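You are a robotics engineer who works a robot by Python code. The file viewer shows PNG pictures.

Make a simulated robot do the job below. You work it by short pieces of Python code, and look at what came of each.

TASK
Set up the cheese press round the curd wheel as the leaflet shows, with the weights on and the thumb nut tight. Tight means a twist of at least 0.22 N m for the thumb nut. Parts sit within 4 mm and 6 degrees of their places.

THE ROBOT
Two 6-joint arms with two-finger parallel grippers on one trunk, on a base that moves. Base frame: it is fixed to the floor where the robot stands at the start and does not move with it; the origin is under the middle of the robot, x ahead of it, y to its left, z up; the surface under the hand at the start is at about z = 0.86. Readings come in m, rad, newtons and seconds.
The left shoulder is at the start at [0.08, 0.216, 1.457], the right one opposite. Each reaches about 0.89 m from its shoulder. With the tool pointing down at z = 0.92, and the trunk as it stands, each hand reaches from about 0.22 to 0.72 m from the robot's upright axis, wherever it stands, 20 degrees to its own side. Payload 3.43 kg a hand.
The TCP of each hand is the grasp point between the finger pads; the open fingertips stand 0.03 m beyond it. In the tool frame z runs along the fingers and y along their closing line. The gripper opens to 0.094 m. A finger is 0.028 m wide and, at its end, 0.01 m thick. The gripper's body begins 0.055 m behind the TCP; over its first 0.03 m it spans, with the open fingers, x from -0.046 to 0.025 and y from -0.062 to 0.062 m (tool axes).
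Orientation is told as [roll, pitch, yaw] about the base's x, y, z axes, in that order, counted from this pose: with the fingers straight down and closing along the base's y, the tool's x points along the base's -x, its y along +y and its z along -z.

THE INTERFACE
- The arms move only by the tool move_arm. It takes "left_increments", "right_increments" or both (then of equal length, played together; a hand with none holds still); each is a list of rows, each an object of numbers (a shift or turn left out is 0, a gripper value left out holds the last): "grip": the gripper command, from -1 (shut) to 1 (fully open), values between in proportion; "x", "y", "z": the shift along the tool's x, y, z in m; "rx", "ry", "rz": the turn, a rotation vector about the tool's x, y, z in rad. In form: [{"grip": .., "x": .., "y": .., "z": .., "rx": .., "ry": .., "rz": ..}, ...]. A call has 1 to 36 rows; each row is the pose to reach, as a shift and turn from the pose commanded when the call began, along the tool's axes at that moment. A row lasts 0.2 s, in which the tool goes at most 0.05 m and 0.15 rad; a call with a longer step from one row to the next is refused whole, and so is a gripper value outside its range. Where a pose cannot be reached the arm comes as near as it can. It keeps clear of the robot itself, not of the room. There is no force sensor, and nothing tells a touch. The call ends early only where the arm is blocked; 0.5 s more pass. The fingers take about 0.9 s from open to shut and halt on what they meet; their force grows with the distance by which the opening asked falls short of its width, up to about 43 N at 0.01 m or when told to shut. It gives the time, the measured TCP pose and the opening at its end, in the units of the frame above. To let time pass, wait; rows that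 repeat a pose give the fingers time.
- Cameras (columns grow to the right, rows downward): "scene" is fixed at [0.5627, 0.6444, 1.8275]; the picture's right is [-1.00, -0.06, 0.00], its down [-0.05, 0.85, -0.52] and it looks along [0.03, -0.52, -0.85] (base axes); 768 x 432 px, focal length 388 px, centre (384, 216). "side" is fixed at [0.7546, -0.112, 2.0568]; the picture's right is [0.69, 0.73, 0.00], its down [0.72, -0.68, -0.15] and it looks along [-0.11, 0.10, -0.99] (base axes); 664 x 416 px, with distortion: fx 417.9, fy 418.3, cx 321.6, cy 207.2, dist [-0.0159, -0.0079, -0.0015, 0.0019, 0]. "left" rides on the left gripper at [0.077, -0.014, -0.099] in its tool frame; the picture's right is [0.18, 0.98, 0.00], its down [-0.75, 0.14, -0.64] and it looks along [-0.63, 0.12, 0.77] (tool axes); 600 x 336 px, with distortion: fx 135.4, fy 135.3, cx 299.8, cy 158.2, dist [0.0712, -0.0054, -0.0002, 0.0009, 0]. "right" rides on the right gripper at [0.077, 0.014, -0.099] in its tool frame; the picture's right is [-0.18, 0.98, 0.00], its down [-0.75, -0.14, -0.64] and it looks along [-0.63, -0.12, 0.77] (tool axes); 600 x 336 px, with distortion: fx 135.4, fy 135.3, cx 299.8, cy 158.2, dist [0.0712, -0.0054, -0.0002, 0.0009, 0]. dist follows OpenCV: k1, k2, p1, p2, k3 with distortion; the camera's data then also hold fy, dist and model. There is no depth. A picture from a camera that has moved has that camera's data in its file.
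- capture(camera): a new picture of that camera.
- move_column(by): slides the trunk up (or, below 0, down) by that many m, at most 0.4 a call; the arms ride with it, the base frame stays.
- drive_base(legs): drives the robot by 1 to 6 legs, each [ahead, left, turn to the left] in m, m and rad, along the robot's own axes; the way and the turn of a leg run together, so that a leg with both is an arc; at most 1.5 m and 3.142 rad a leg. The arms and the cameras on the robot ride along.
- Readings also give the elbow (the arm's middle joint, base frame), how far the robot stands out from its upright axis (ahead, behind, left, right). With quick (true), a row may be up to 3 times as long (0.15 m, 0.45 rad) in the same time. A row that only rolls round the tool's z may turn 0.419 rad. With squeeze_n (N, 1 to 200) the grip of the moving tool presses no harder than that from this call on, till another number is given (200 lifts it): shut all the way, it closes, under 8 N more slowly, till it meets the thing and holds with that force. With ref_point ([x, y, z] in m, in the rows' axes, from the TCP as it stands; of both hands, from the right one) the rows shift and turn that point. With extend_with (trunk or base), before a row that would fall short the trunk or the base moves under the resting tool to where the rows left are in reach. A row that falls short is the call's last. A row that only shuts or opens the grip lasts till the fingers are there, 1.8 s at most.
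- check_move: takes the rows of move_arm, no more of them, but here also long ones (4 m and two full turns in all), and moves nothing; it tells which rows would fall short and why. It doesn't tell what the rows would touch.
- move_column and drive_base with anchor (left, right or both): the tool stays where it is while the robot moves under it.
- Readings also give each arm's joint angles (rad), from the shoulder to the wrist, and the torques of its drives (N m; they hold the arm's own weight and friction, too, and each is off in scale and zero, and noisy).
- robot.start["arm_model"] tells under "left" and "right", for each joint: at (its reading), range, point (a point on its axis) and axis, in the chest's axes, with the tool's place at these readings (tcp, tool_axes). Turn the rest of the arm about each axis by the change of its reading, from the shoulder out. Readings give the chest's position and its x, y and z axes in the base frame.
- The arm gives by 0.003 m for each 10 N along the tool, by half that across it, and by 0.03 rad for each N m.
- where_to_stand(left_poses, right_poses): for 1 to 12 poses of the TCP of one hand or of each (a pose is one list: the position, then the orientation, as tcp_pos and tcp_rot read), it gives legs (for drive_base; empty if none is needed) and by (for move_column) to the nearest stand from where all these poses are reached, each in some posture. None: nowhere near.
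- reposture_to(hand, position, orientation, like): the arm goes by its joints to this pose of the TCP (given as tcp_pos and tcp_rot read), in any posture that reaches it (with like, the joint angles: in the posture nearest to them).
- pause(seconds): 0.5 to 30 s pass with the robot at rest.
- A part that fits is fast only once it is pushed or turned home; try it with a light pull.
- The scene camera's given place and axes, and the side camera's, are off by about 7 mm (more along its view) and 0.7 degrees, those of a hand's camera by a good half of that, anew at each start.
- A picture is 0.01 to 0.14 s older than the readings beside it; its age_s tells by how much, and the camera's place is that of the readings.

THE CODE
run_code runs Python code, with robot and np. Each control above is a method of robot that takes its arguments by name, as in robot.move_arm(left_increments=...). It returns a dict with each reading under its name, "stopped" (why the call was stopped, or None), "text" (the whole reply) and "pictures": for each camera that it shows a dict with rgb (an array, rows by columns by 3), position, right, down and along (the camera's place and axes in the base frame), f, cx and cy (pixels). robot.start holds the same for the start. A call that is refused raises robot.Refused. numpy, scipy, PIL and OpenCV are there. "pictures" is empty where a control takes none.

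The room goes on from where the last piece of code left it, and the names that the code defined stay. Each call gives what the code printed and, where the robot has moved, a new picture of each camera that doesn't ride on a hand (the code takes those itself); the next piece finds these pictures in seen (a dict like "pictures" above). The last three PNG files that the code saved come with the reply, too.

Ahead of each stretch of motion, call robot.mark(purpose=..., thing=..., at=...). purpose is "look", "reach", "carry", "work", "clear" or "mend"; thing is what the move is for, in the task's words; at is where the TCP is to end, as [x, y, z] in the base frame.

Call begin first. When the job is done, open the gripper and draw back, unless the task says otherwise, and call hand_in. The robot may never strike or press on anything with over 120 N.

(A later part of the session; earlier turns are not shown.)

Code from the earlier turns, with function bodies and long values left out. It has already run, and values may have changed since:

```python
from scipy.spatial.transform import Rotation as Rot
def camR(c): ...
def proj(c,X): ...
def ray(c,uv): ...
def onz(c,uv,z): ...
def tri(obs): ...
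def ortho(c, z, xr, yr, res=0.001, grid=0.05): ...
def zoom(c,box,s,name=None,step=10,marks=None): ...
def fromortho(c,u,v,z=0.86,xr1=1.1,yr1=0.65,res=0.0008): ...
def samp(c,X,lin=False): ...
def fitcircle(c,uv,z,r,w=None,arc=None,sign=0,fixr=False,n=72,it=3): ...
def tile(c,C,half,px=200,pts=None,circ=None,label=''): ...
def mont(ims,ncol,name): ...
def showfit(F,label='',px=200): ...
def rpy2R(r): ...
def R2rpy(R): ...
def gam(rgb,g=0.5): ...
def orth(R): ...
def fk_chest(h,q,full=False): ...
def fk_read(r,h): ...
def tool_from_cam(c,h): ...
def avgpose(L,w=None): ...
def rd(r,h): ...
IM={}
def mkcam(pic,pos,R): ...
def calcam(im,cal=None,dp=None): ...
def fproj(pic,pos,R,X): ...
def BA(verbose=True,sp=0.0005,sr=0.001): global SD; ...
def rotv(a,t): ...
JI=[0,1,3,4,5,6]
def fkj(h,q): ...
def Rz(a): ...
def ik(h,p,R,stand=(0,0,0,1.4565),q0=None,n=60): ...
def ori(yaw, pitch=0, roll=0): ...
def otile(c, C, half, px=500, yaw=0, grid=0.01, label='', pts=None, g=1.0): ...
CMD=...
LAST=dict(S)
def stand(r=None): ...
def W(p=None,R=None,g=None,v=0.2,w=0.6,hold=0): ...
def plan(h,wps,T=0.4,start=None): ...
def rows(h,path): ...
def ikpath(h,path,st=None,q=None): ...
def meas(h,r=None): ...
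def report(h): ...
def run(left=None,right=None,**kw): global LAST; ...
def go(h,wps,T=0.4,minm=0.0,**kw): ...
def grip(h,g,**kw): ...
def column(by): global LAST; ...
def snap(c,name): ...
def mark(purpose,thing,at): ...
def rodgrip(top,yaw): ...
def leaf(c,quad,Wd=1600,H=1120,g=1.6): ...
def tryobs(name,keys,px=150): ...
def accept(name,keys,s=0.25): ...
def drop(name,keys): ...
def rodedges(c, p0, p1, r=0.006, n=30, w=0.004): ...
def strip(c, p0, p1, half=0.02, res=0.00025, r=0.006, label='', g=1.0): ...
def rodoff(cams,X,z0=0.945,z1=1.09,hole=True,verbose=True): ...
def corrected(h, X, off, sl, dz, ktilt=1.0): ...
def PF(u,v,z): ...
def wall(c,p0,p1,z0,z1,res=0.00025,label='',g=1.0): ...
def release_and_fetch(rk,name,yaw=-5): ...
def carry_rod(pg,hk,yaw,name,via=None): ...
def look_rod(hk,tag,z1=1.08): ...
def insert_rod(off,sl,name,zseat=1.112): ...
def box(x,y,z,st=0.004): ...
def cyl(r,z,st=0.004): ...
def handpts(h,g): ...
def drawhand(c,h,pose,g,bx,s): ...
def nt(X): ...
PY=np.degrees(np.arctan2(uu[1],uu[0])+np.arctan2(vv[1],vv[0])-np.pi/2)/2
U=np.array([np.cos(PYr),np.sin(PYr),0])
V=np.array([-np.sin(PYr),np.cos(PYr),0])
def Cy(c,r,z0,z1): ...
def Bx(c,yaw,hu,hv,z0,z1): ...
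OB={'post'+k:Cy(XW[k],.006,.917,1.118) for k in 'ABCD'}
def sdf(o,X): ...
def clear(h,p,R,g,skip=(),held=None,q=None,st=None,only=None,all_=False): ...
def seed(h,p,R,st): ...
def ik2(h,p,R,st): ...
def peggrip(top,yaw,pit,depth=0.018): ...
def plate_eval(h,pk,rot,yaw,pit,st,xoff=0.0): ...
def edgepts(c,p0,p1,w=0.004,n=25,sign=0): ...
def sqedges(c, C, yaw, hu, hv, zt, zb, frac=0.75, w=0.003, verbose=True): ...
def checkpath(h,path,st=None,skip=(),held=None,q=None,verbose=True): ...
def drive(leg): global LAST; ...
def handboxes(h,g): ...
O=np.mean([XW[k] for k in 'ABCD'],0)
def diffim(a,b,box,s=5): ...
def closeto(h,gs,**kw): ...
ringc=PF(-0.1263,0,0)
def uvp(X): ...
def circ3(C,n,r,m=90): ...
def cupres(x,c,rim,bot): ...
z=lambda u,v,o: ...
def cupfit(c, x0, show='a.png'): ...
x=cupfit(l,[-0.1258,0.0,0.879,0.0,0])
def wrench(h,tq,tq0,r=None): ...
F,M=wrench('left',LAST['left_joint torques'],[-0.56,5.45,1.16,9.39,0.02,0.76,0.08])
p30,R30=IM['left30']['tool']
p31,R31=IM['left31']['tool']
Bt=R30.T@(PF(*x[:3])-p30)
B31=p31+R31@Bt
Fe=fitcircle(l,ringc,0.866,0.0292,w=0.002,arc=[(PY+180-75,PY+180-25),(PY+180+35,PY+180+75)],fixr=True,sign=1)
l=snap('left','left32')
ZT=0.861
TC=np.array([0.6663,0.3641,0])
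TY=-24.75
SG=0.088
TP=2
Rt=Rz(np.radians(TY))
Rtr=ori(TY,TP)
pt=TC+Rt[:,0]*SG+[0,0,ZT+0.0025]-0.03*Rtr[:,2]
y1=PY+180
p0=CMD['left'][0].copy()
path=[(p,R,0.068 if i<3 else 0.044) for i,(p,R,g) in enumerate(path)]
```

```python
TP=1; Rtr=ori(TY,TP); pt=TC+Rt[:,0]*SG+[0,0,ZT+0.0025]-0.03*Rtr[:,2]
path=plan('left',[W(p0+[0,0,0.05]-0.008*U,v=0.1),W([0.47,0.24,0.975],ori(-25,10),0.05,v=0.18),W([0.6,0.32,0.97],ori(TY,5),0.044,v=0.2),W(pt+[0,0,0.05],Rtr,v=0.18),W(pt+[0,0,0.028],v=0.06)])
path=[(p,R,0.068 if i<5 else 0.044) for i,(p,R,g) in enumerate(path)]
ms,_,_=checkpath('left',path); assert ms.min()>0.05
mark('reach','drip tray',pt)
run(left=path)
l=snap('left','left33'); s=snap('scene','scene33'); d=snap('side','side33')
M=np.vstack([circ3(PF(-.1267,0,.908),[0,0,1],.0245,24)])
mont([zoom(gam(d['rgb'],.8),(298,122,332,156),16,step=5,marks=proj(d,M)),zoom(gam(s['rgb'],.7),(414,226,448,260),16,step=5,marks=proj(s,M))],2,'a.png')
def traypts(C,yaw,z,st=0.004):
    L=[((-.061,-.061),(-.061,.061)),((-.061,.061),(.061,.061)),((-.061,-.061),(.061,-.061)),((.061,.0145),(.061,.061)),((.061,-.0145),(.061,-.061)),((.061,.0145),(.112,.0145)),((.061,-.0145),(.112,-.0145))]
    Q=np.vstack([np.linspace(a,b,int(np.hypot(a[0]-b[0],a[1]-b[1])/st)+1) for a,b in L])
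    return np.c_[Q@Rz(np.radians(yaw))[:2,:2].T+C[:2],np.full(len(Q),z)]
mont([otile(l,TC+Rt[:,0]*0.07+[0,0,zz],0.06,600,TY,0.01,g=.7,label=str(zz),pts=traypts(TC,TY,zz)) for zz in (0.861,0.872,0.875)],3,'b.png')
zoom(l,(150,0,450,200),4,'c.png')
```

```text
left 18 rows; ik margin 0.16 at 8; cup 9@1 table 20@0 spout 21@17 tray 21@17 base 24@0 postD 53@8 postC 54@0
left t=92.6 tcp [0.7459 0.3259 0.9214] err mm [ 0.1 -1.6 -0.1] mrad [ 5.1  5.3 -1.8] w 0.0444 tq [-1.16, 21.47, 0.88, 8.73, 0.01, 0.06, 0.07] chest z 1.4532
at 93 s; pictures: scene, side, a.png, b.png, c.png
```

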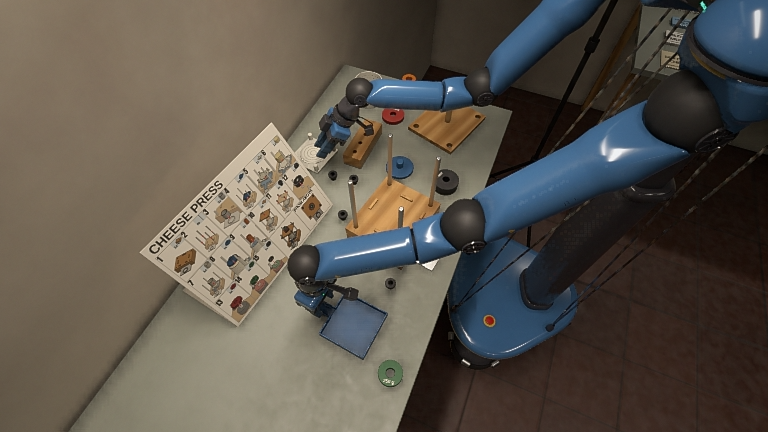

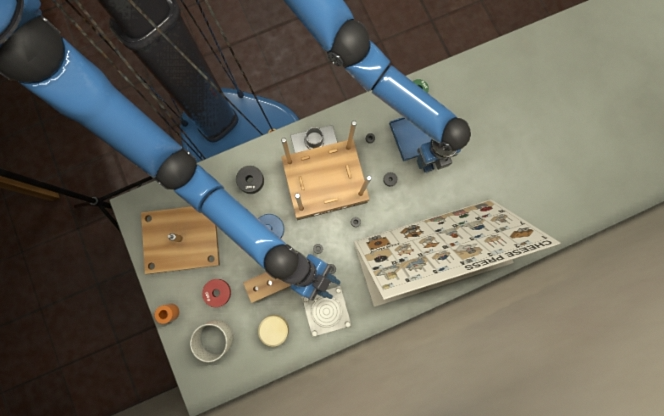

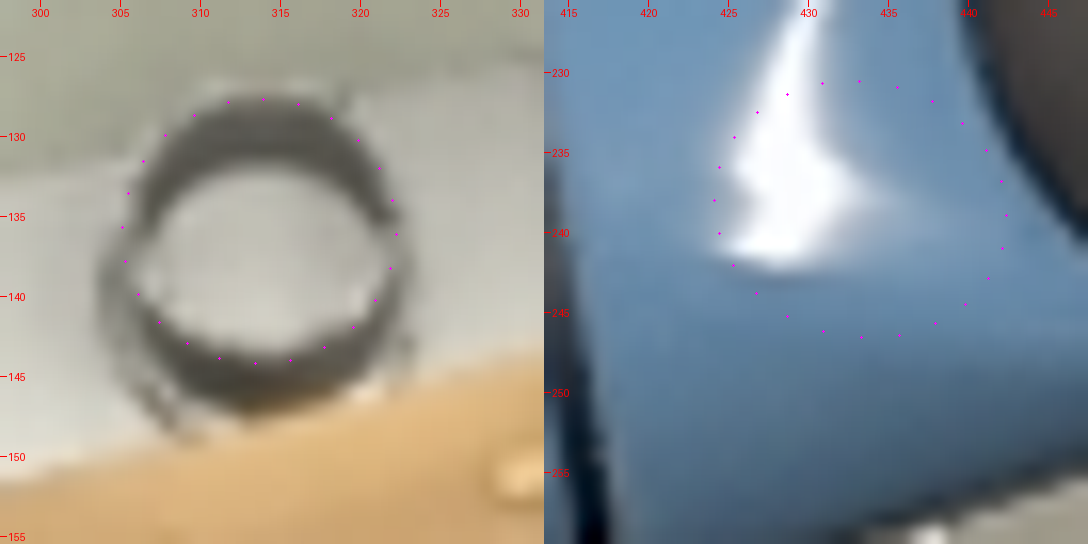

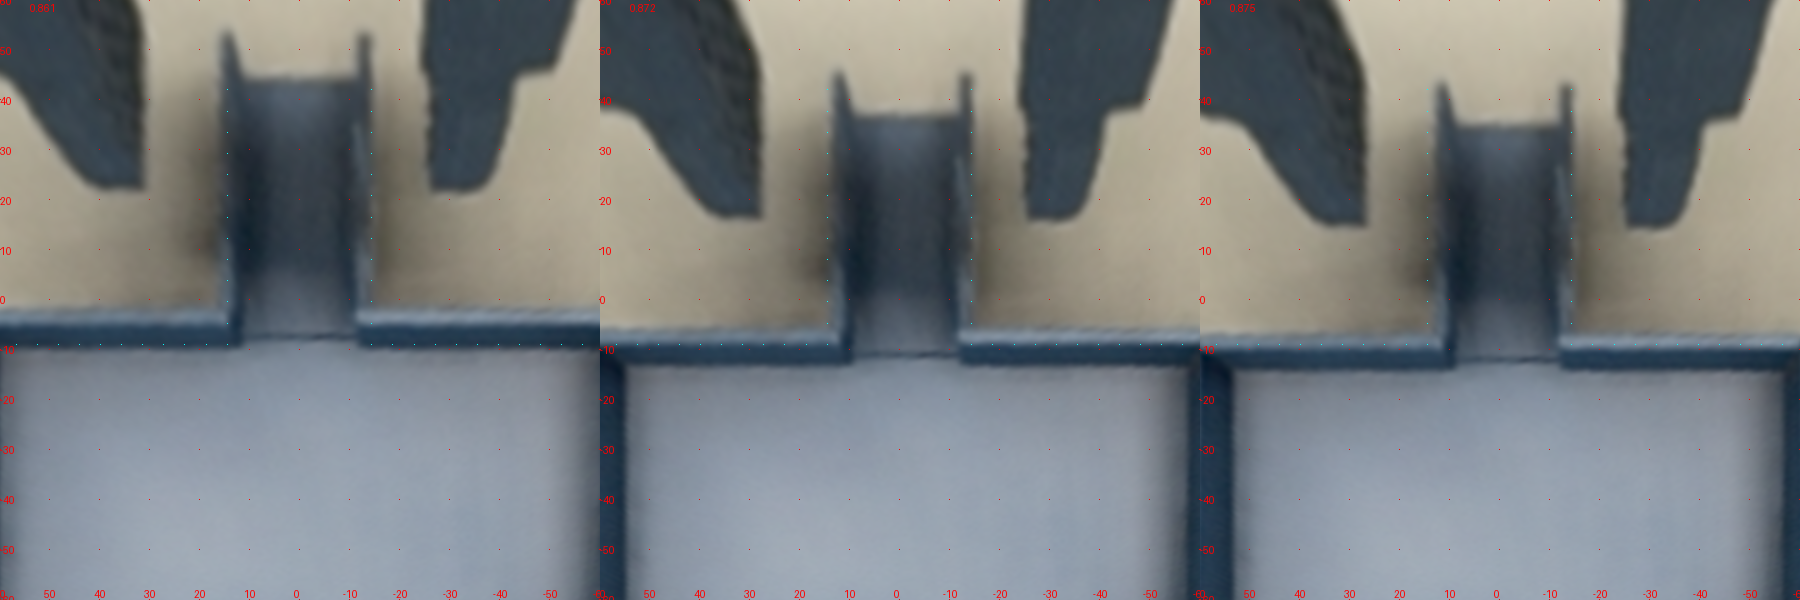

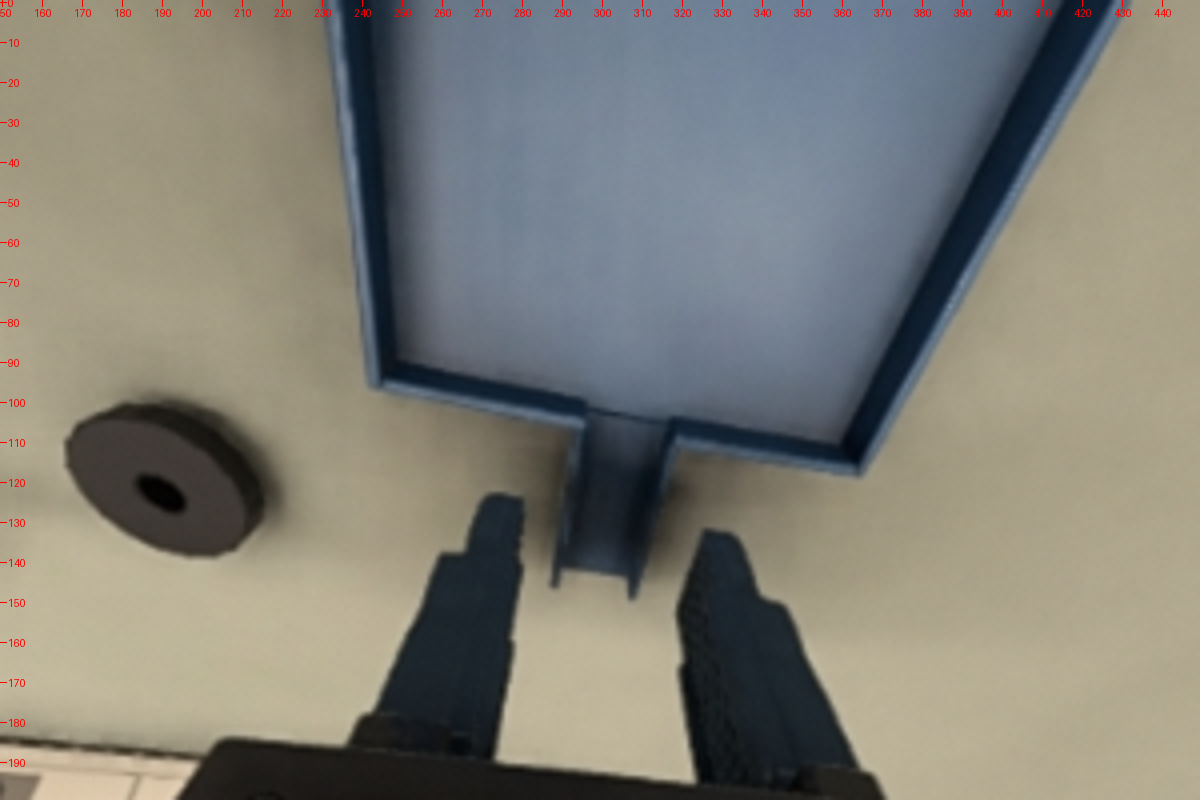

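```python
go('left',[W(pt+0.0005*Rt[:,1],v=0.05)])
l0=snap('left','left34')
closeto('left',[0.034,0.029,0.025,0.020],squeeze_n=30)
l=snap('left','left35')
mont([zoom(l0,(200,60,400,180),4),zoom(l,(200,60,400,180),4)],2,'a.png')
mont([otile(l,TC+Rt[:,0]*0.04+[0,0,zz],0.08,600,TY,0.01,g=.7,label=str(zz),pts=traypts(TC,TY,zz)) for zz in (0.864,0.875,0.877)],3,'b.png')
```

```text
left t=94.1 tcp [0.7449 0.3269 0.8925] err mm [-1.  -1.1 -1. ] mrad [ 5.3  5.3 -2.4] w 0.0444 tq [-1.36, 21.84, 0.67, 8.19, -0.02, 0.14, -0.03] chest z 1.4532
left t=95.9 tcp [0.7452 0.327  0.8925] err mm [-0.8 -0.9 -0.9] mrad [ 5.6  6.6 -2.4] w 0.0274 tq [-0.67, 23.03, 0.83, 8.13, 0.11, 0.18, -0.03] chest z 1.4533
at 96 s; pictures: scene, side, a.png, b.png
```

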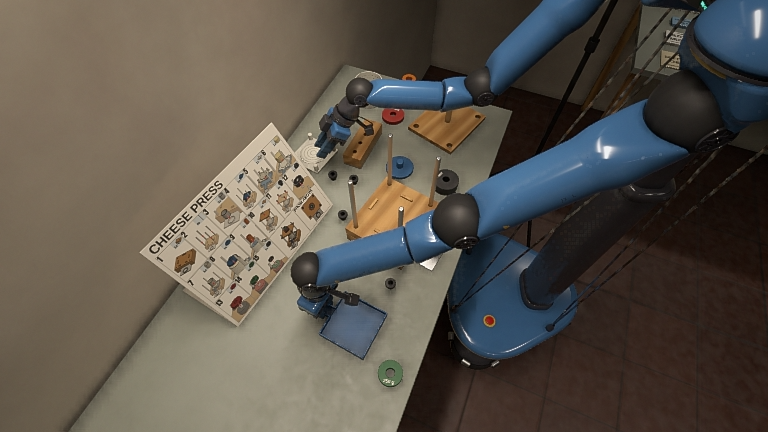

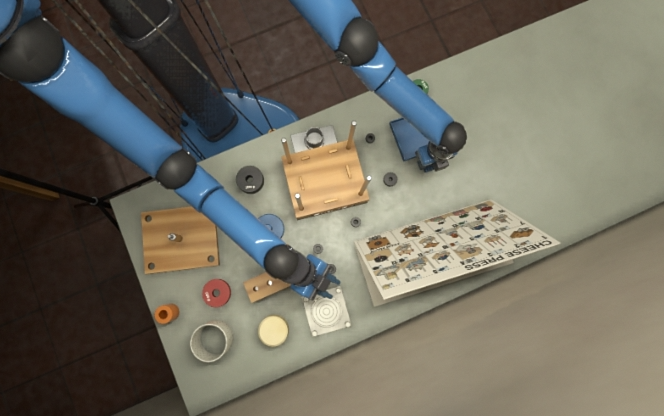

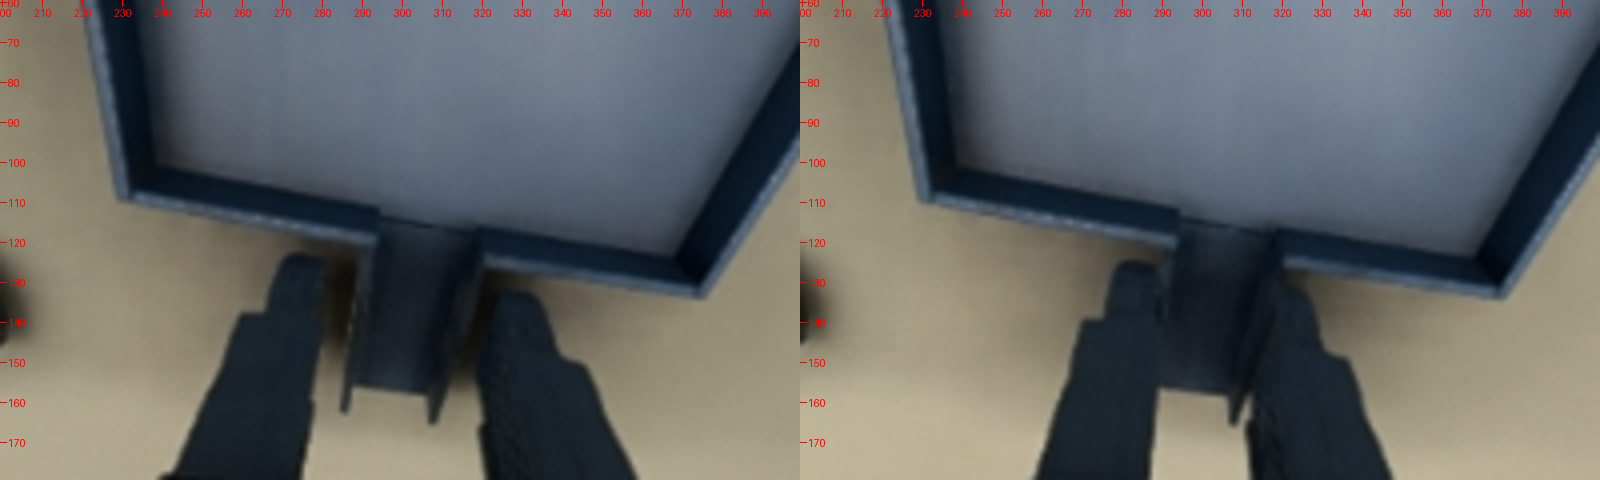

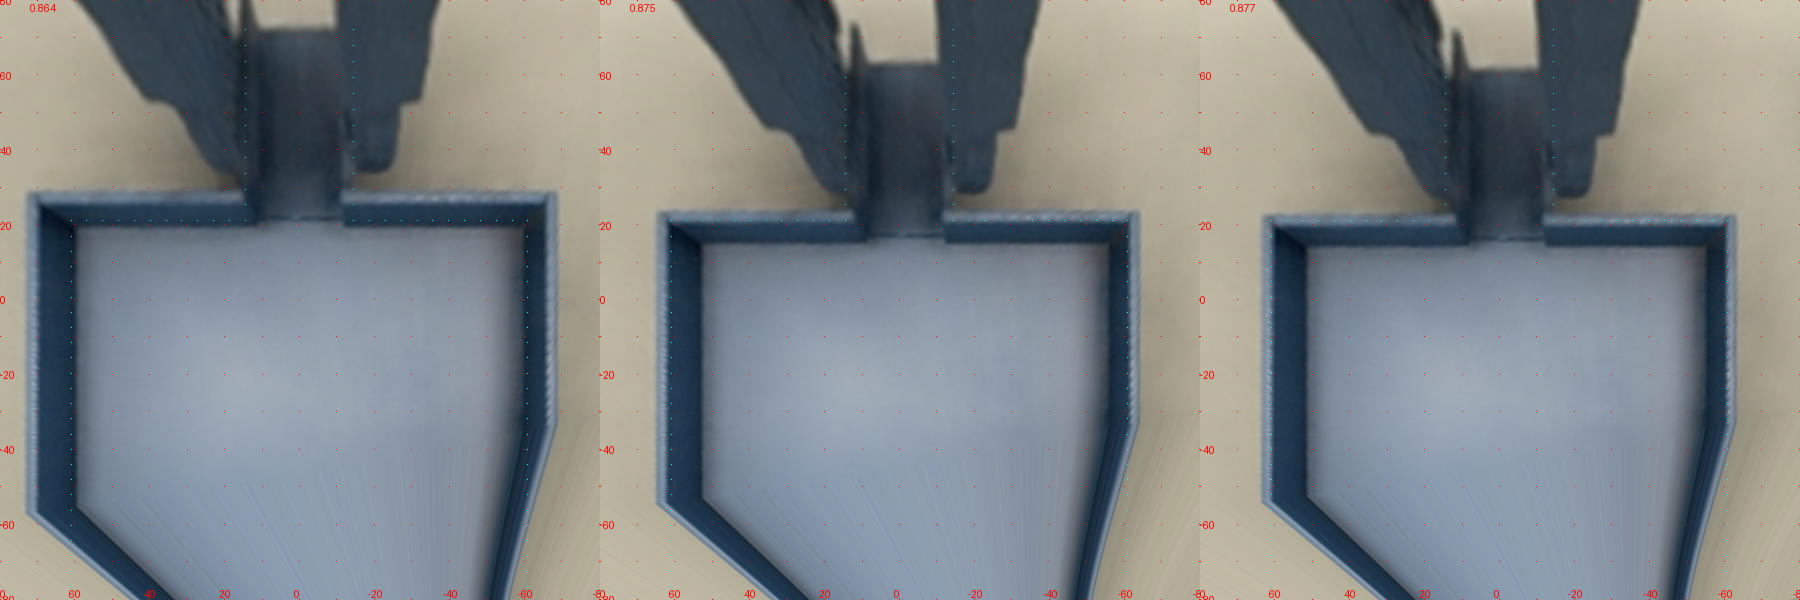

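```python
pm,Rm=IM['left35']['tool']; TCm=TC+0.0003*Rt[:,0]
trayT=(Rm.T@(TCm+[0,0,ZT]-pm),Rm.T@Rt)   # tray's bottom centre and axes (x: spout) in the tool frame
Q=np.vstack([box((-.0625,.0625),(-.0625,.0625),(0,.017)),box((.0625,.113),(-.014,.014),(0,.014))])
heldT=trayT[0]+Q@trayT[1].T
def tool_for(objT,pos,Robj): R=Robj@objT[1].T; return np.array(pos)-R@objT[0],R
for i,(a,b,hu,hv) in enumerate(((.0675,0,.0035,.02),(0,.0675,.02,.0035),(0,-.0675,.02,.0035),(-.0675,.04,.0035,.012),(-.0675,-.04,.0035,.012))): OB['rib%d'%i]=Bx(PF(a,b,0),PY,hu,hv,.917,.923)
pf,Rf=tool_for(trayT,PF(0,0,0.917),Rz(np.radians(PY+180))); print(pf,uvp(pf),np.degrees(R2rpy(Rf)))
p0=CMD['left'][0].copy(); zc=0.965
wps=[W(p0+[-0.005,0.003,0.03],ori(TY,0),v=0.08),W([0.715,0.345,0.955],ori(-12,-1),v=0.16),W([0.65,0.365,zc],ori(25,-1),v=0.2,w=0.65),W([0.53,0.365,zc],ori(80,-2),v=0.2,w=0.65),W([0.42,0.305,zc],ori(124,-2),v=0.2,w=0.65),
     W(PF(-0.245,0.045,zc),ori(146,-2),v=0.15,w=0.65),W(PF(-0.225,0.0,zc),ori(PY+180,-2),v=0.12),W(pf+[0,0,0.016]-0.02*U,ori(PY+180,-2),v=0.12),W(pf+[0,0,0.012],Rf,v=0.05,w=0.15)]
path=plan('left',wps); ms,qs,wo=checkpath('left',path,skip=('tray','spout'),held=heldT); print(ms.round(2)); print({k:(round(v[0]*1e3),v[1]) for k,v in wo.items() if 'post' in k})
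```

```text
[0.5055 0.114  0.9485] [-87.2   0.2] [  0.1214  -0.5614 150.5814]
left 37 rows; ik margin 0.06 at 19; held-table 5@0 held-rib0 6@36 held-rib1 6@36 held-rib2 6@36 held-rib4 6@36 held-rib3 6@36 table 7@0
[0.21 0.32 0.45 0.45 0.37 0.32 0.29 0.26 0.23 0.2  0.18 0.16 0.14 0.12 0.1  0.09 0.08 0.07 0.06 0.06 0.06 0.07 0.08 0.09 0.11 0.13 0.14 0.15 0.14 0.13 0.11
 0.11 0.1  0.09 0.08 0.08 0.08]
{'postA': (68, 36), 'held-postA': (17, 36), 'postB': (94, 36), 'held-postB': (17, 36), 'postC': (25, 35), 'held-postC': (16, 34), 'postD': (25, 36), 'held-postD': (9, 27)}
at 96 s; pictures: none, as the robot has not moved
```

```python
wps=[W(p0+[-0.005,0.003,0.03],ori(TY,0),v=0.09),W([0.715,0.345,0.955],ori(-12,-1),v=0.16),W([0.65,0.365,zc],ori(25,-1),v=0.22,w=0.7),W([0.53,0.365,zc],ori(80,-2),v=0.22,w=0.7),W([0.41,0.305,zc],ori(124,-2),v=0.2,w=0.7),
     W(PF(-0.255,0.04,zc),ori(146,-2),v=0.17,w=0.7),W(PF(-0.232,-0.002,zc),ori(PY+180,-2),v=0.12),W(pf+[0,0,0.016]-0.02*U,ori(PY+180,-2),v=0.13),W(pf+[0,0,0.012],Rf,v=0.05,w=0.15)]
path=plan('left',wps); ms,qs,wo=checkpath('left',path,skip=('tray','spout'),held=heldT); print({k:(round(v[0]*1e3),v[1]) for k,v in wo.items() if 'post' in k})
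ck=robot.check_move(left_increments=rows('left',path[:36])); print(ck['text'])
assert len(path)<=36 and ms.min()>0.04 and min(v[0] for k,v in wo.items() if 'post' in k)>0.012
mark('carry','drip tray',pf)
run(left=path)
l=snap('left','left36'); s=snap('scene','scene36'); d=snap('side','side36')
def traypts(C,yaw,z,st=0.004,a=0.0625):
    L=[((-a,-a),(-a,a)),((-a,a),(a,a)),((-a,-a),(a,-a)),((a,.014),(a,a)),((a,-.014),(a,-a)),((a,.014),(.113,.014)),((a,-.014),(.113,-.014))]
    Q=np.vstack([np.linspace(a,b,int(np.hypot(a[0]-b[0],a[1]-b[1])/st)+1) for a,b in L])
    return np.c_[Q@Rz(np.radians(yaw))[:2,:2].T+C[:2],np.full(len(Q),z)]
zoom(l,(100,0,500,200),4,'a.png')
mont([otile(c,PF(0,0,0.946),0.1,600,PY,0.01,g=.8,label=n,pts=traypts(O,PY+180,0.946)) for c,n in ((l,'left'),(s,'scene'),(d,'side'))],3,'b.png')
```

```text
left 35 rows; ik margin 0.06 at 18; held-table 6@0 held-rib0 6@34 held-rib1 6@34 held-rib2 6@34 held-rib4 6@34 held-rib3 6@34 table 8@0
{'postA': (68, 34), 'held-postA': (17, 34), 'postB': (94, 34), 'held-postB': (17, 34), 'postC': (25, 33), 'held-postC': (15, 27), 'postD': (25, 34), 'held-postD': (15, 18)}
every row is in reach
left t=103.4 tcp [0.5065 0.1138 0.9609] err mm [ 1.  -0.2  0.5] mrad [-1.   1.6  2.3] w 0.0271 tq [-1.21, 9.75, 1.0, 9.52, -0.01, 0.32, -0.04] chest z 1.4532
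at 103 s; pictures: scene, side, a.png, b.png
```

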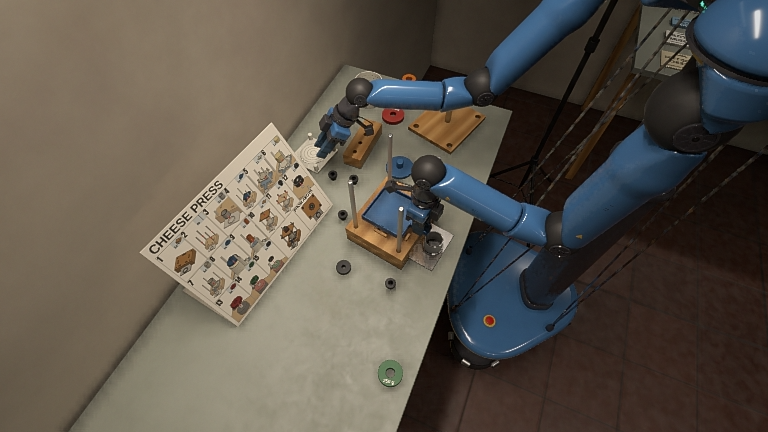

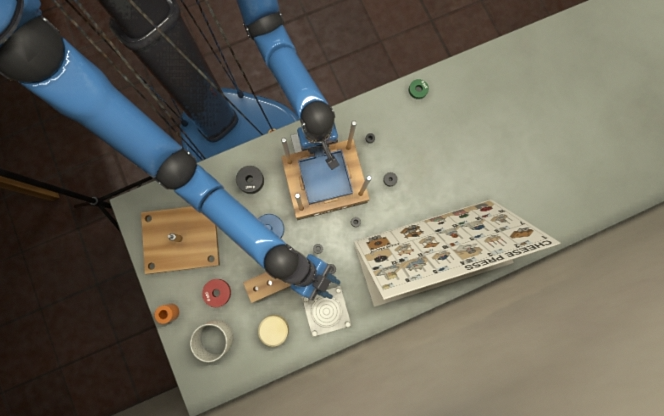

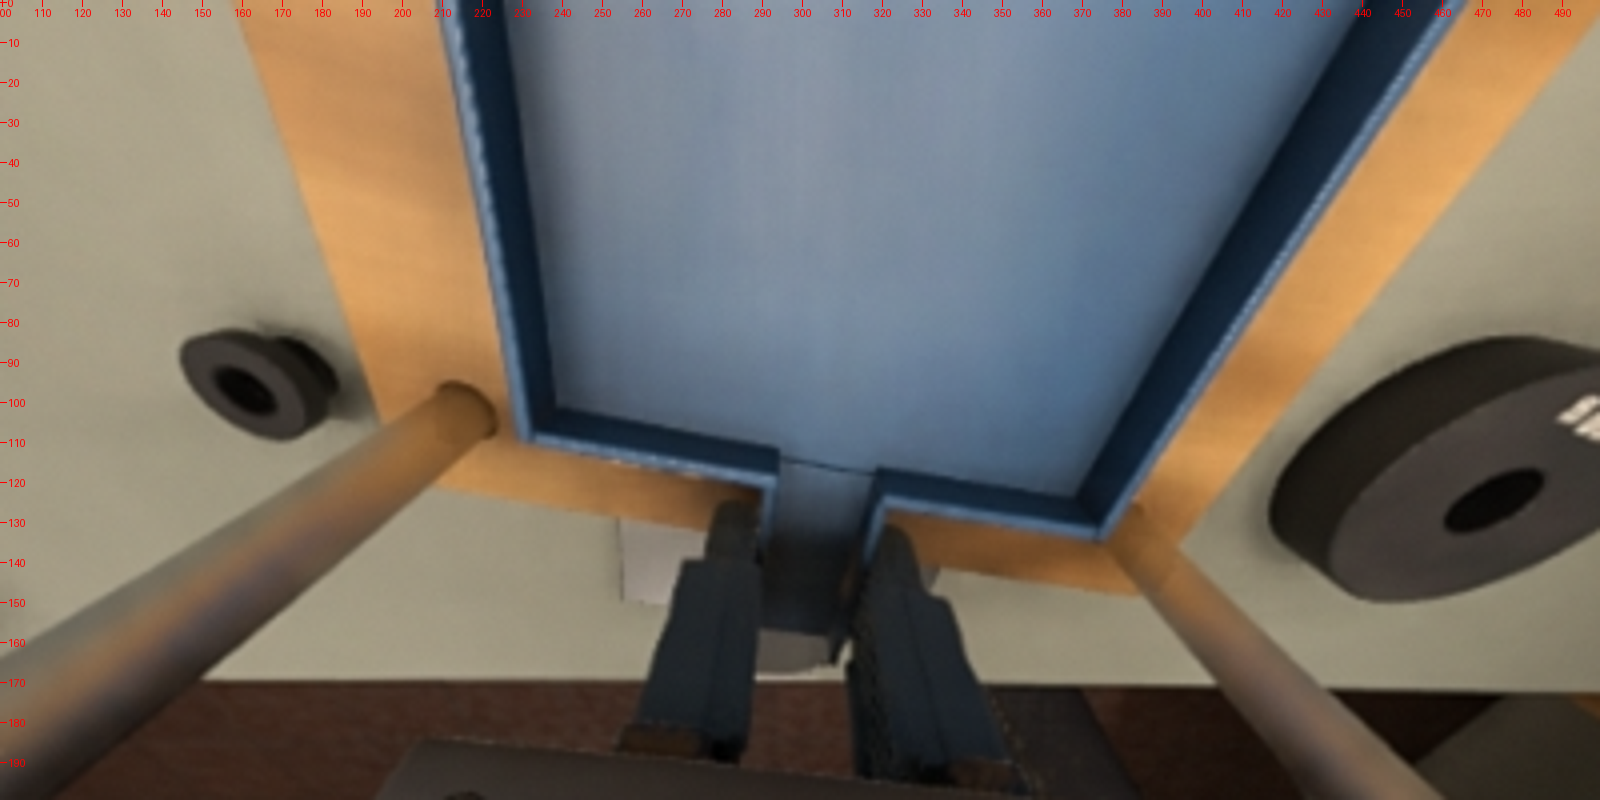

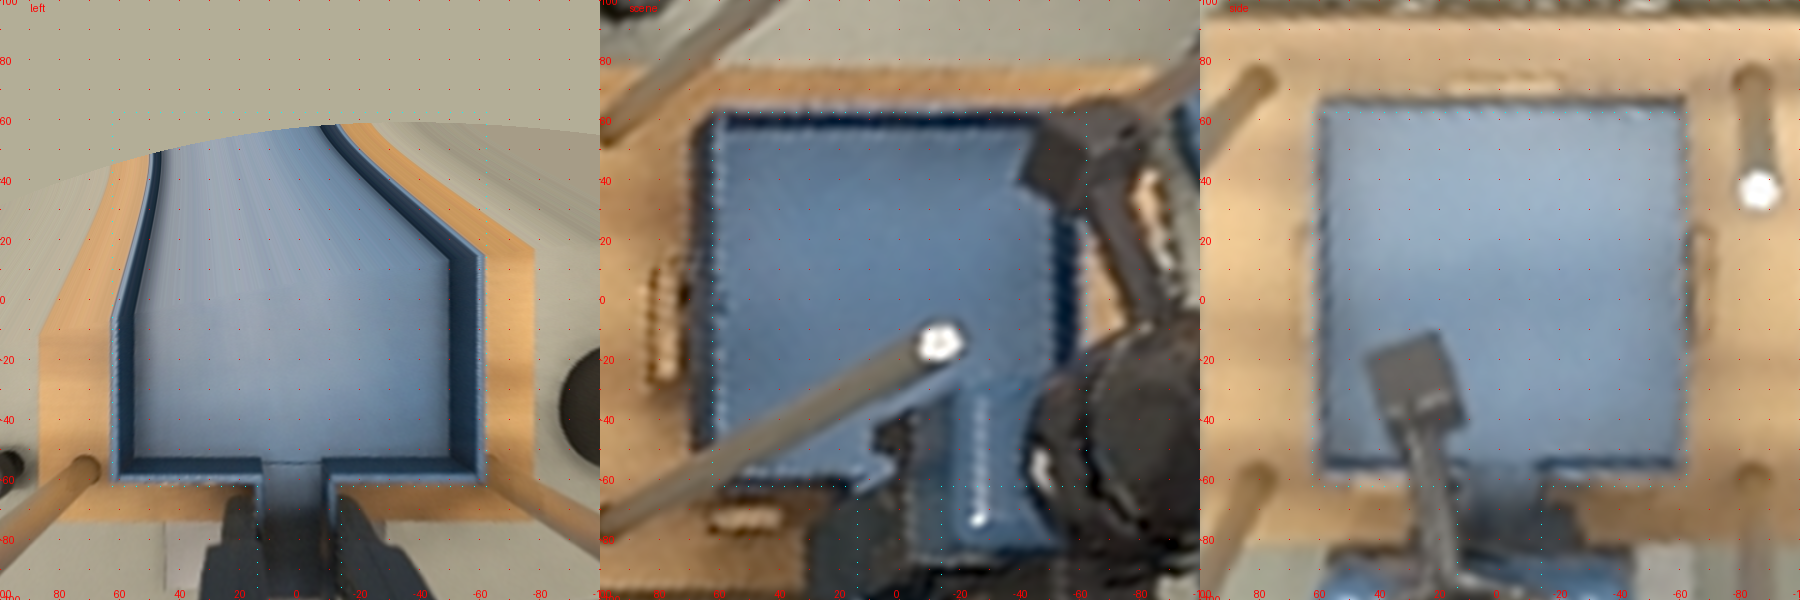

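```python
def E(c,a,b,z,w=0.003,sign=0,lab=''):
    o,an,r=edgepts(c,PF(*a,z),PF(*b,z),w,sign=sign); t=np.array(b)-np.array(a); t=t/np.linalg.norm(t); n=np.array([-t[1],t[0]]); m=(np.array(a)+b)/2+o*n
    print('  %-12s u %.1f v %.1f ang %.2f rms %.2f'%(lab,m[0]*1e3,m[1]*1e3,an,r*1e3)); return m,an
for n in ('side1','scene1'):
    c=calcam(IM[n]); print(n)
    E(c,(-.089,-.1),(-.089,-.065),.917,lab='front'); E(c,(-.089,.065),(-.089,.1),.917,lab='front'); E(c,(.089,-.09),(.089,.09),.917,lab='back');E(c,(-.08,.105),(.08,.105),.917,lab='left'); E(c,(-.08,-.105),(.08,-.105),.917,lab='right')
print('left cam')
E(l,(-.089,.035),(-.089,.075),.917,lab='base front'); E(l,(-.089,-.09),(-.089,-.04),.917,lab='base front'); E(l,(-.065,.105),(-.02,.105),.917,lab='base left'); E(l,(-.065,-.105),(0.01,-.105),.917,lab='base right')
pm2,Rm2=IM['left36']['tool']; Tb=pm2+Rm2@trayT[0]; print('tray by grip',uvp(Tb),Tb[2],np.degrees(Rot.from_matrix(Rm2@trayT[1]@Rz(np.radians(PY+180)).T).as_rotvec()))
zt=Tb[2]+0.0165
E(l,(-.0615,.02),(-.0615,.055),zt,w=0.002,lab='tray front'); E(l,(-.0615,-.055),(-.0615,-.02),zt,w=.002,lab='tray front'); E(l,(-.055,.063),(-.012,.063),zt,w=.002,lab='tray left'); E(l,(-.055,-.062),(0.01,-.062),zt,w=.002,lab='tray right')
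print('side'); E(d,(-.05,.0625),(.055,.0625),zt,lab='tray left'); E(d,(-.05,-.0625),(.055,-.0625),Tb[2],lab='tray right');E(d,(.063,-.055),(.063,.055),Tb[2],lab='tray back')
print('scene'); E(s,(-.03,.0625),(.055,.0625),Tb[2],lab='tray left');E(s,(.063,-.04),(.063,.055),zt,lab='tray back')
c=calcam(IM['left20']); mont([otile(calcam(IM[n]),PF(0,0,zz),0.085,600,PY,0.01,g=1.2,label=n+str(zz)) for n,zz in (('left0',.922),('right16',.922),('right16',.917))],3,'a.png')
```

```text
side1
  front        u -89.7 v -82.5 ang -1.06 rms 0.20
  front        u -89.9 v 82.5 ang 0.90 rms 0.14
  back         u 89.9 v 0.0 ang 0.18 rms 0.22
  left         u 0.0 v 104.5 ang -0.06 rms 0.23
  right        u 0.0 v -104.9 ang -0.08 rms 0.20
scene1
  front        u -90.1 v -82.5 ang 0.01 rms 0.13
  front        u -90.2 v 82.5 ang -0.19 rms 0.07
  back         u 89.8 v 0.0 ang -0.10 rms 0.34
  left         u 0.0 v 104.9 ang -0.06 rms 0.12
  right        u 0.0 v -105.0 ang 0.19 rms 0.17
left cam
  base front   u -91.4 v 55.0 ang 0.21 rms 0.08
  base front   u -91.3 v -65.0 ang -0.21 rms 0.09
  base left    u -42.5 v 106.1 ang 0.32 rms 0.08
  base right   u -27.5 v -104.0 ang -0.08 rms 0.05
tray by grip [0.8 0.9] 0.9286287653568188 [-0.0311  0.1072  0.1073]
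  tray front   u -61.4 v 37.5 ang 0.40 rms 0.31
  tray front   u -61.3 v -37.5 ang -0.55 rms 0.06
  tray left    u -33.5 v 61.3 ang 0.08 rms 0.01
  tray right   u -22.5 v -60.2 ang 0.00 rms 0.03
side
  tray left    u 2.5 v 61.1 ang 0.24 rms 0.17
  tray right   u 2.5 v -62.6 ang -0.61 rms 0.62
  tray back    u 65.4 v 0.0 ang -0.04 rms 0.09
scene
  tray left    u 12.5 v 62.2 ang -0.21 rms 1.01
  tray back    u 62.8 v 7.5 ang -0.08 rms 0.21
at 103 s; pictures: a.png
```

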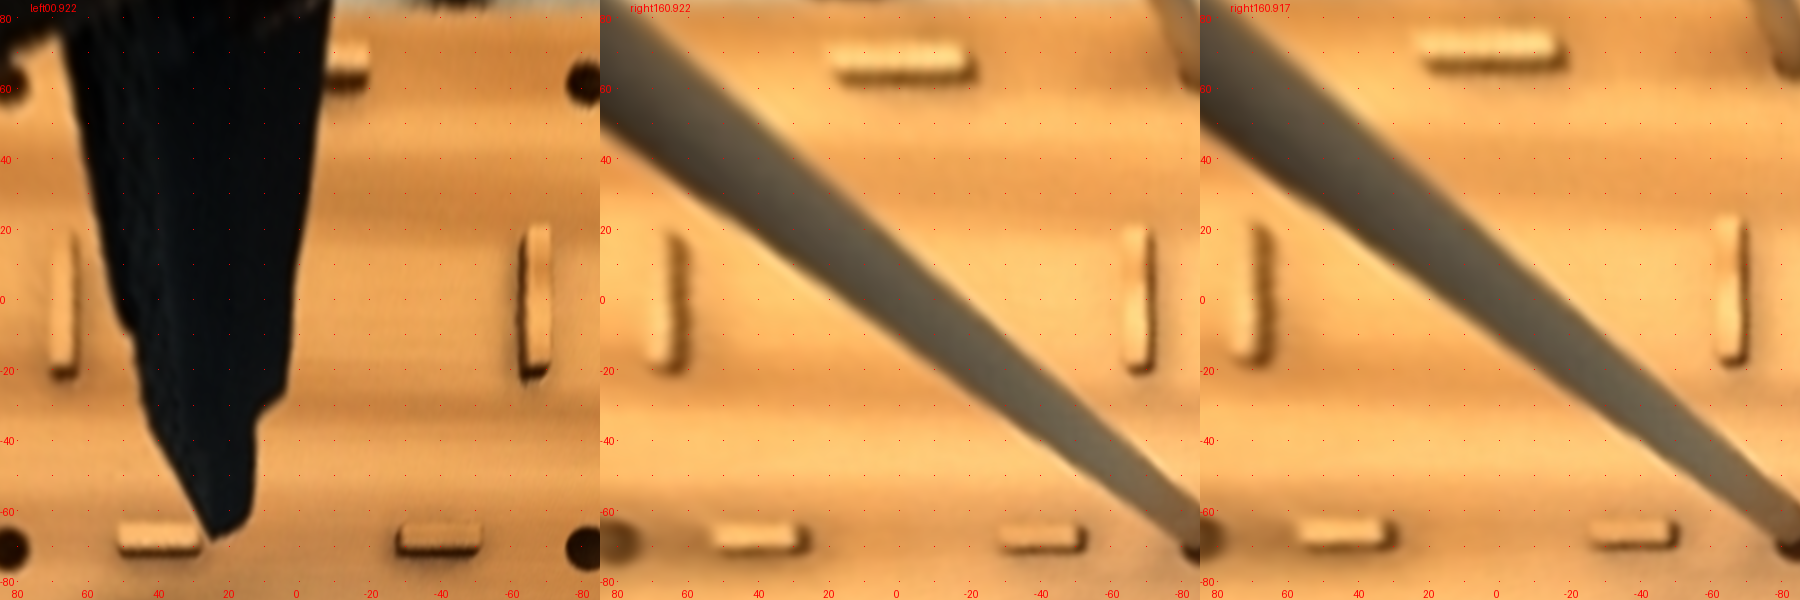

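```python
tq0=LAST['left_joint torques']; p=CMD['left'][0]-0.0022*U+0.0002*V
go('left',[W(p-[0,0,0.002],v=0.015),W(p-[0,0,0.0122],v=0.02)])
F,M=wrench('left',LAST['left_joint torques'],tq0); print('F uvz',F@U,F@V,F[2],'M uvz',M@U,M@V,M[2])
l=snap('left','left37'); s=snap('scene','scene37'); d=snap('side','side37')
mont([zoom(calcam(IM['left36']),(200,0,460,180),3),zoom(l,(200,0,460,180),3)],2,'a.png')
mont([otile(c,PF(0,0,0.9335),0.1,600,PY,0.01,g=.8,label=n,pts=traypts(O,PY+180,0.9335)) for c,n in ((l,'left'),(s,'scene'),(d,'side'))],3,'b.png')
```

```text
left t=104.6 tcp [0.5035 0.1143 0.9503] err mm [-0.1 -0.9  2.1] mrad [-0.1 -1.7  2.6] w 0.0271 tq [-1.44, 8.71, 0.84, 7.59, -0.11, 0.04, 0.02] chest z 1.4533
F uvz -2.977657613173663 0.21468240368940067 4.678699671322418 M uvz -0.06699170010388766 -0.9097764383142587 -0.057828277115588196
at 105 s; pictures: scene, side, a.png, b.png
```

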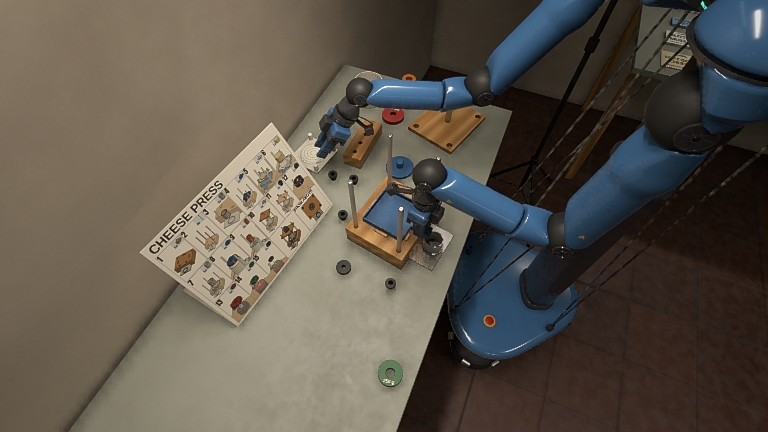

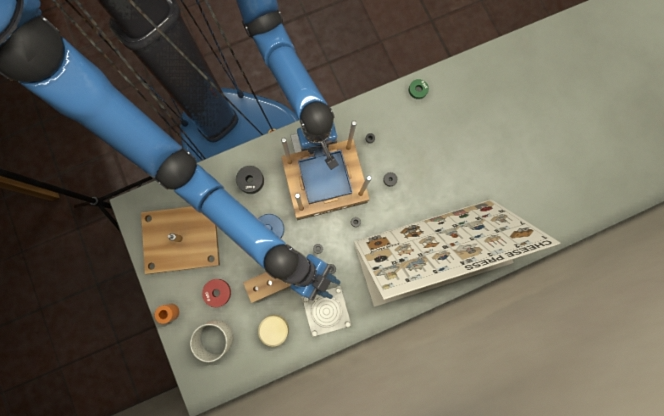

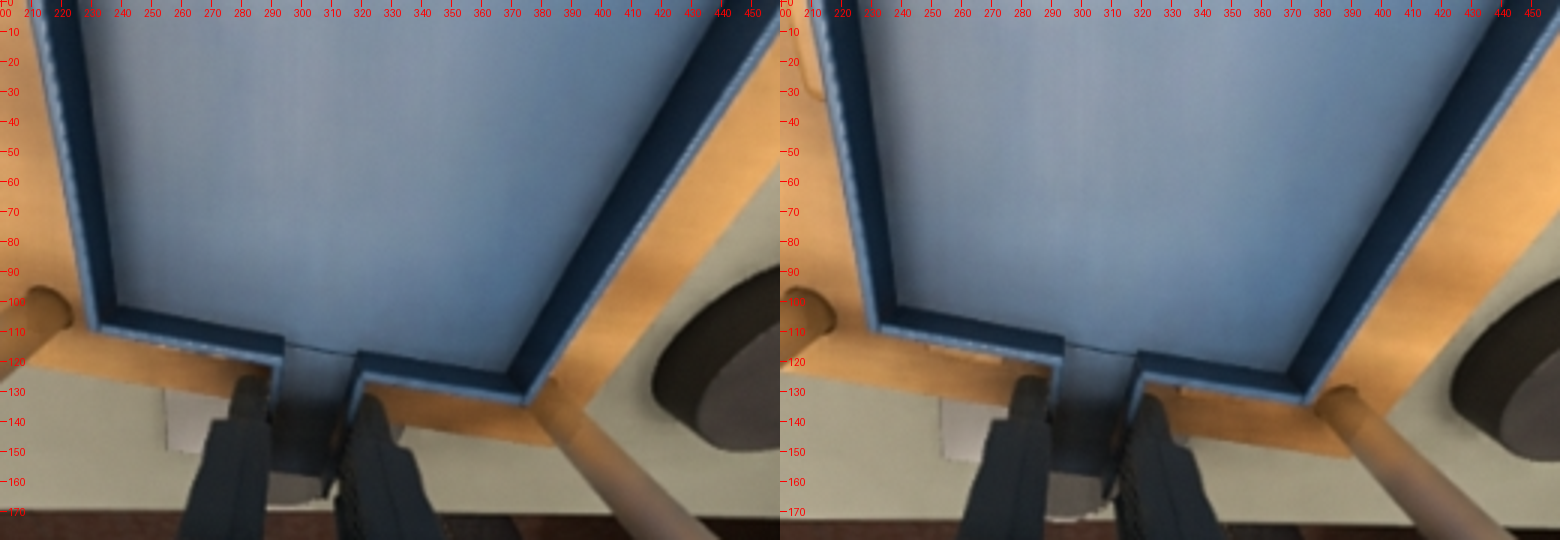

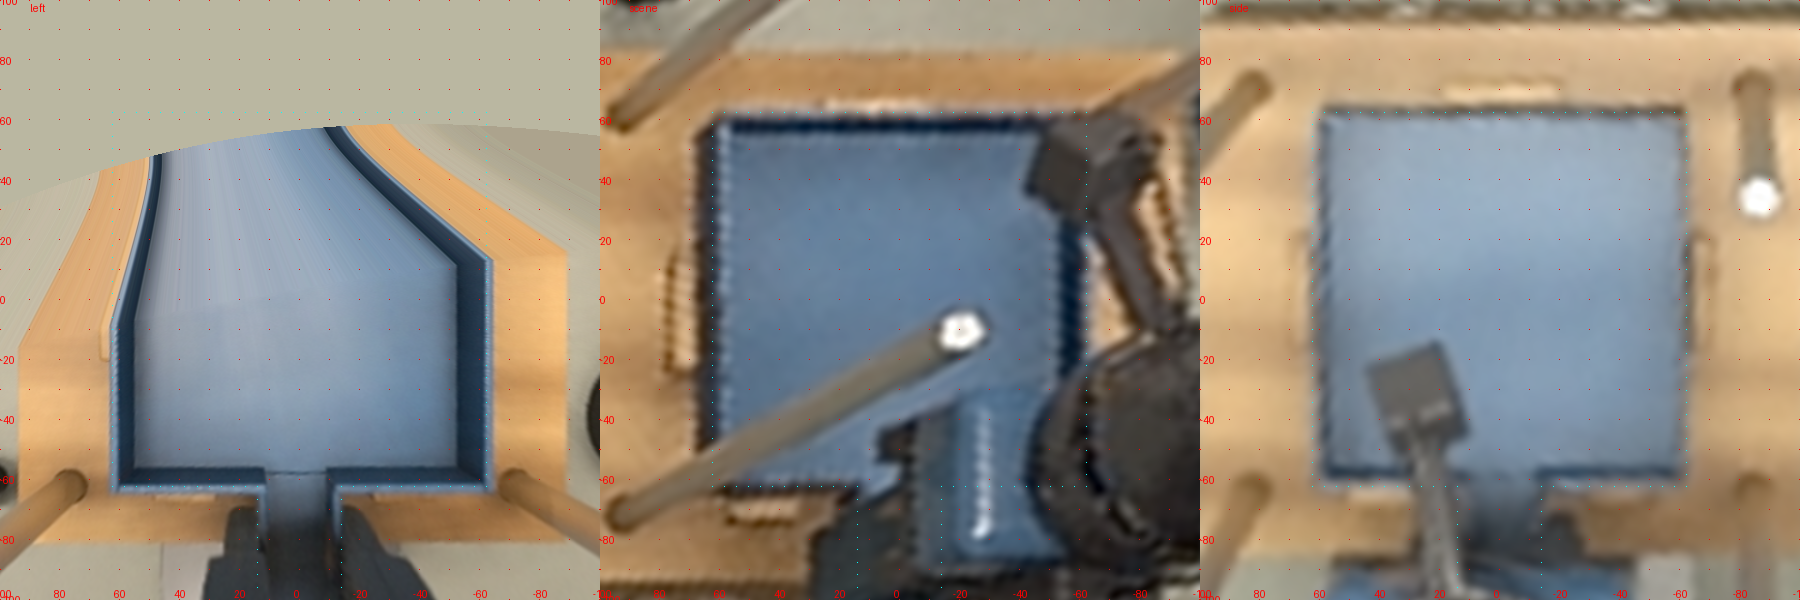

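```python
def toolcam(name):
    im=dict(IM[name]); im['tool']=IM['left37']['tool']; im.pop('dp',None); return calcam(im)
for n in ('left35','left36','left37'):
    c=toolcam(n); print(n)
    m1,a1=E(c,(-.055,.0635),(-.012,.0635),.9335,w=.0015,lab='left out'); m2,a2=E(c,(-.055,-.0645),(0.008,-.0645),.9335,w=.0015,sign=-1,lab='right out')
    E(c,(-.0645,.06),(-.0645,.052),.9335,w=.0015,lab='front')
print('base in left37'); E(l,(-.09,.035),(-.09,.075),.917,lab='base front'); E(l,(-.09,-.09),(-.09,-.04),.917,lab='base front'); E(l,(-.065,.105),(-.02,.105),.917,lab='base left'); E(l,(-.065,-.105),(0.01,-.105),.917,lab='base right')
pm2,Rm2=IM['left37']['tool']; Tb=pm2+Rm2@trayT[0]; print('tray by grip',uvp(Tb),Tb[2],np.degrees(Rot.from_matrix(Rm2@trayT[1]@Rz(np.radians(PY+180)).T).as_rotvec()))
print('side'); E(d,(.063,.025),(.063,.055),.917,lab='tray back');E(d,(.063,-.055),(.063,-.025),.917,lab='tray back')
print('scene'); E(s,(.025,.0625),(.055,.0625),.917,lab='tray left');E(s,(-.055,.0625),(-.025,.0625),.917,lab='tray left');E(s,(.063,-.04),(.063,.055),.9335,lab='tray back')
r=snap('right','right37'); zoom(s,(352,180,422,250),12,'a.png')
```

```text
left35
  left out     u -33.5 v 63.7 ang -0.19 rms 0.06
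  right out    u -23.5 v -64.7 ang -0.07 rms 0.02
  front        u -64.8 v 56.0 ang -1.44 rms 0.04
left36
  left out     u -33.5 v 63.6 ang -0.12 rms 0.04
  right out    u -23.5 v -64.6 ang -0.07 rms 0.02
  front        u -64.8 v 56.0 ang 0.07 rms 0.05
left37
  left out     u -33.5 v 63.6 ang -0.09 rms 0.04
  right out    u -23.5 v -64.6 ang -0.10 rms 0.03
  front        u -64.1 v 56.0 ang -0.10 rms 0.16
base in left37
  base front   u -91.7 v 55.0 ang -0.64 rms 0.12
  base front   u -91.3 v -65.0 ang 0.06 rms 0.08
  base left    u -42.5 v 105.7 ang 0.46 rms 0.07
  base right   u -27.5 v -104.8 ang -0.08 rms 0.02
tray by grip [-1.4 -0. ] 0.9187368246422276 [ 0.0011 -0.1147  0.1399]
side
  tray back    u 62.5 v 40.0 ang -0.93 rms 0.18
  tray back    u 62.4 v -40.0 ang -0.16 rms 0.23
scene
  tray left    u 40.0 v 60.8 ang -1.01 rms 0.11
  tray left    u -40.0 v 60.8 ang -2.77 rms 0.30
  tray back    u 61.3 v 7.5 ang 0.77 rms 0.31
at 105 s; pictures: a.png
```

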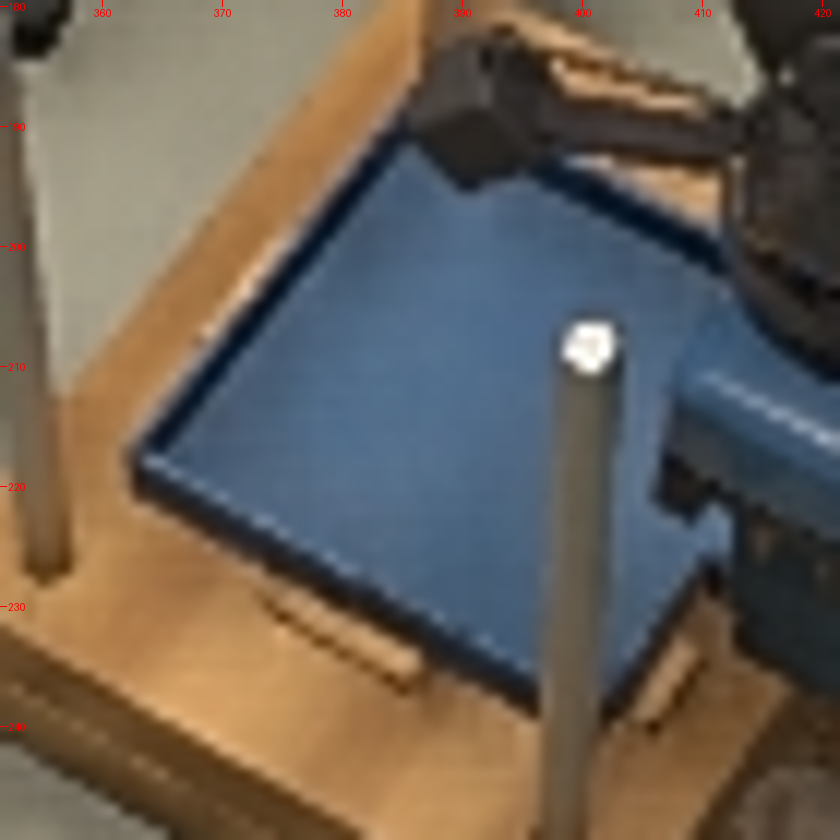

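```python
p0=CMD['left'][0].copy()
OB['tray']=Bx(O,PY,.0625,.0625,.917,.934); OB['spout']=Bx(PF(-.087,0,0),PY,.026,.014,.917,.931)
LP=np.array([0.44,0.39,1.0])
path=plan('left',[W(p0+[0,0,0.025],ori(PY+180,-4),v=0.08),W(PF(-0.21,0.0,0.985),ori(PY+175,-8),v=0.16),W([0.39,0.28,0.995],ori(75,0),v=0.2,w=0.7),W(LP,ori(-20,15),v=0.2,w=0.7)],start=(p0,CMD['left'][1],0.042))
ms,qs,wo=checkpath('left',path); print(ms.round(2))
```

```text
left 29 rows; ik margin 0.00 at 14; rib3 4@0 rib4 4@0 base 5@0 spout 7@0 tray 13@0 cup 15@0 postD 24@0
[0.08 0.08 0.1  0.12 0.14 0.16 0.17 0.15 0.12 0.09 0.07 0.05 0.03 0.01 0.   0.01 0.02 0.04 0.07 0.08 0.1  0.11 0.12 0.13 0.13 0.13 0.12 0.11 0.11]
at 105 s; pictures: none, as the robot has not moved
```

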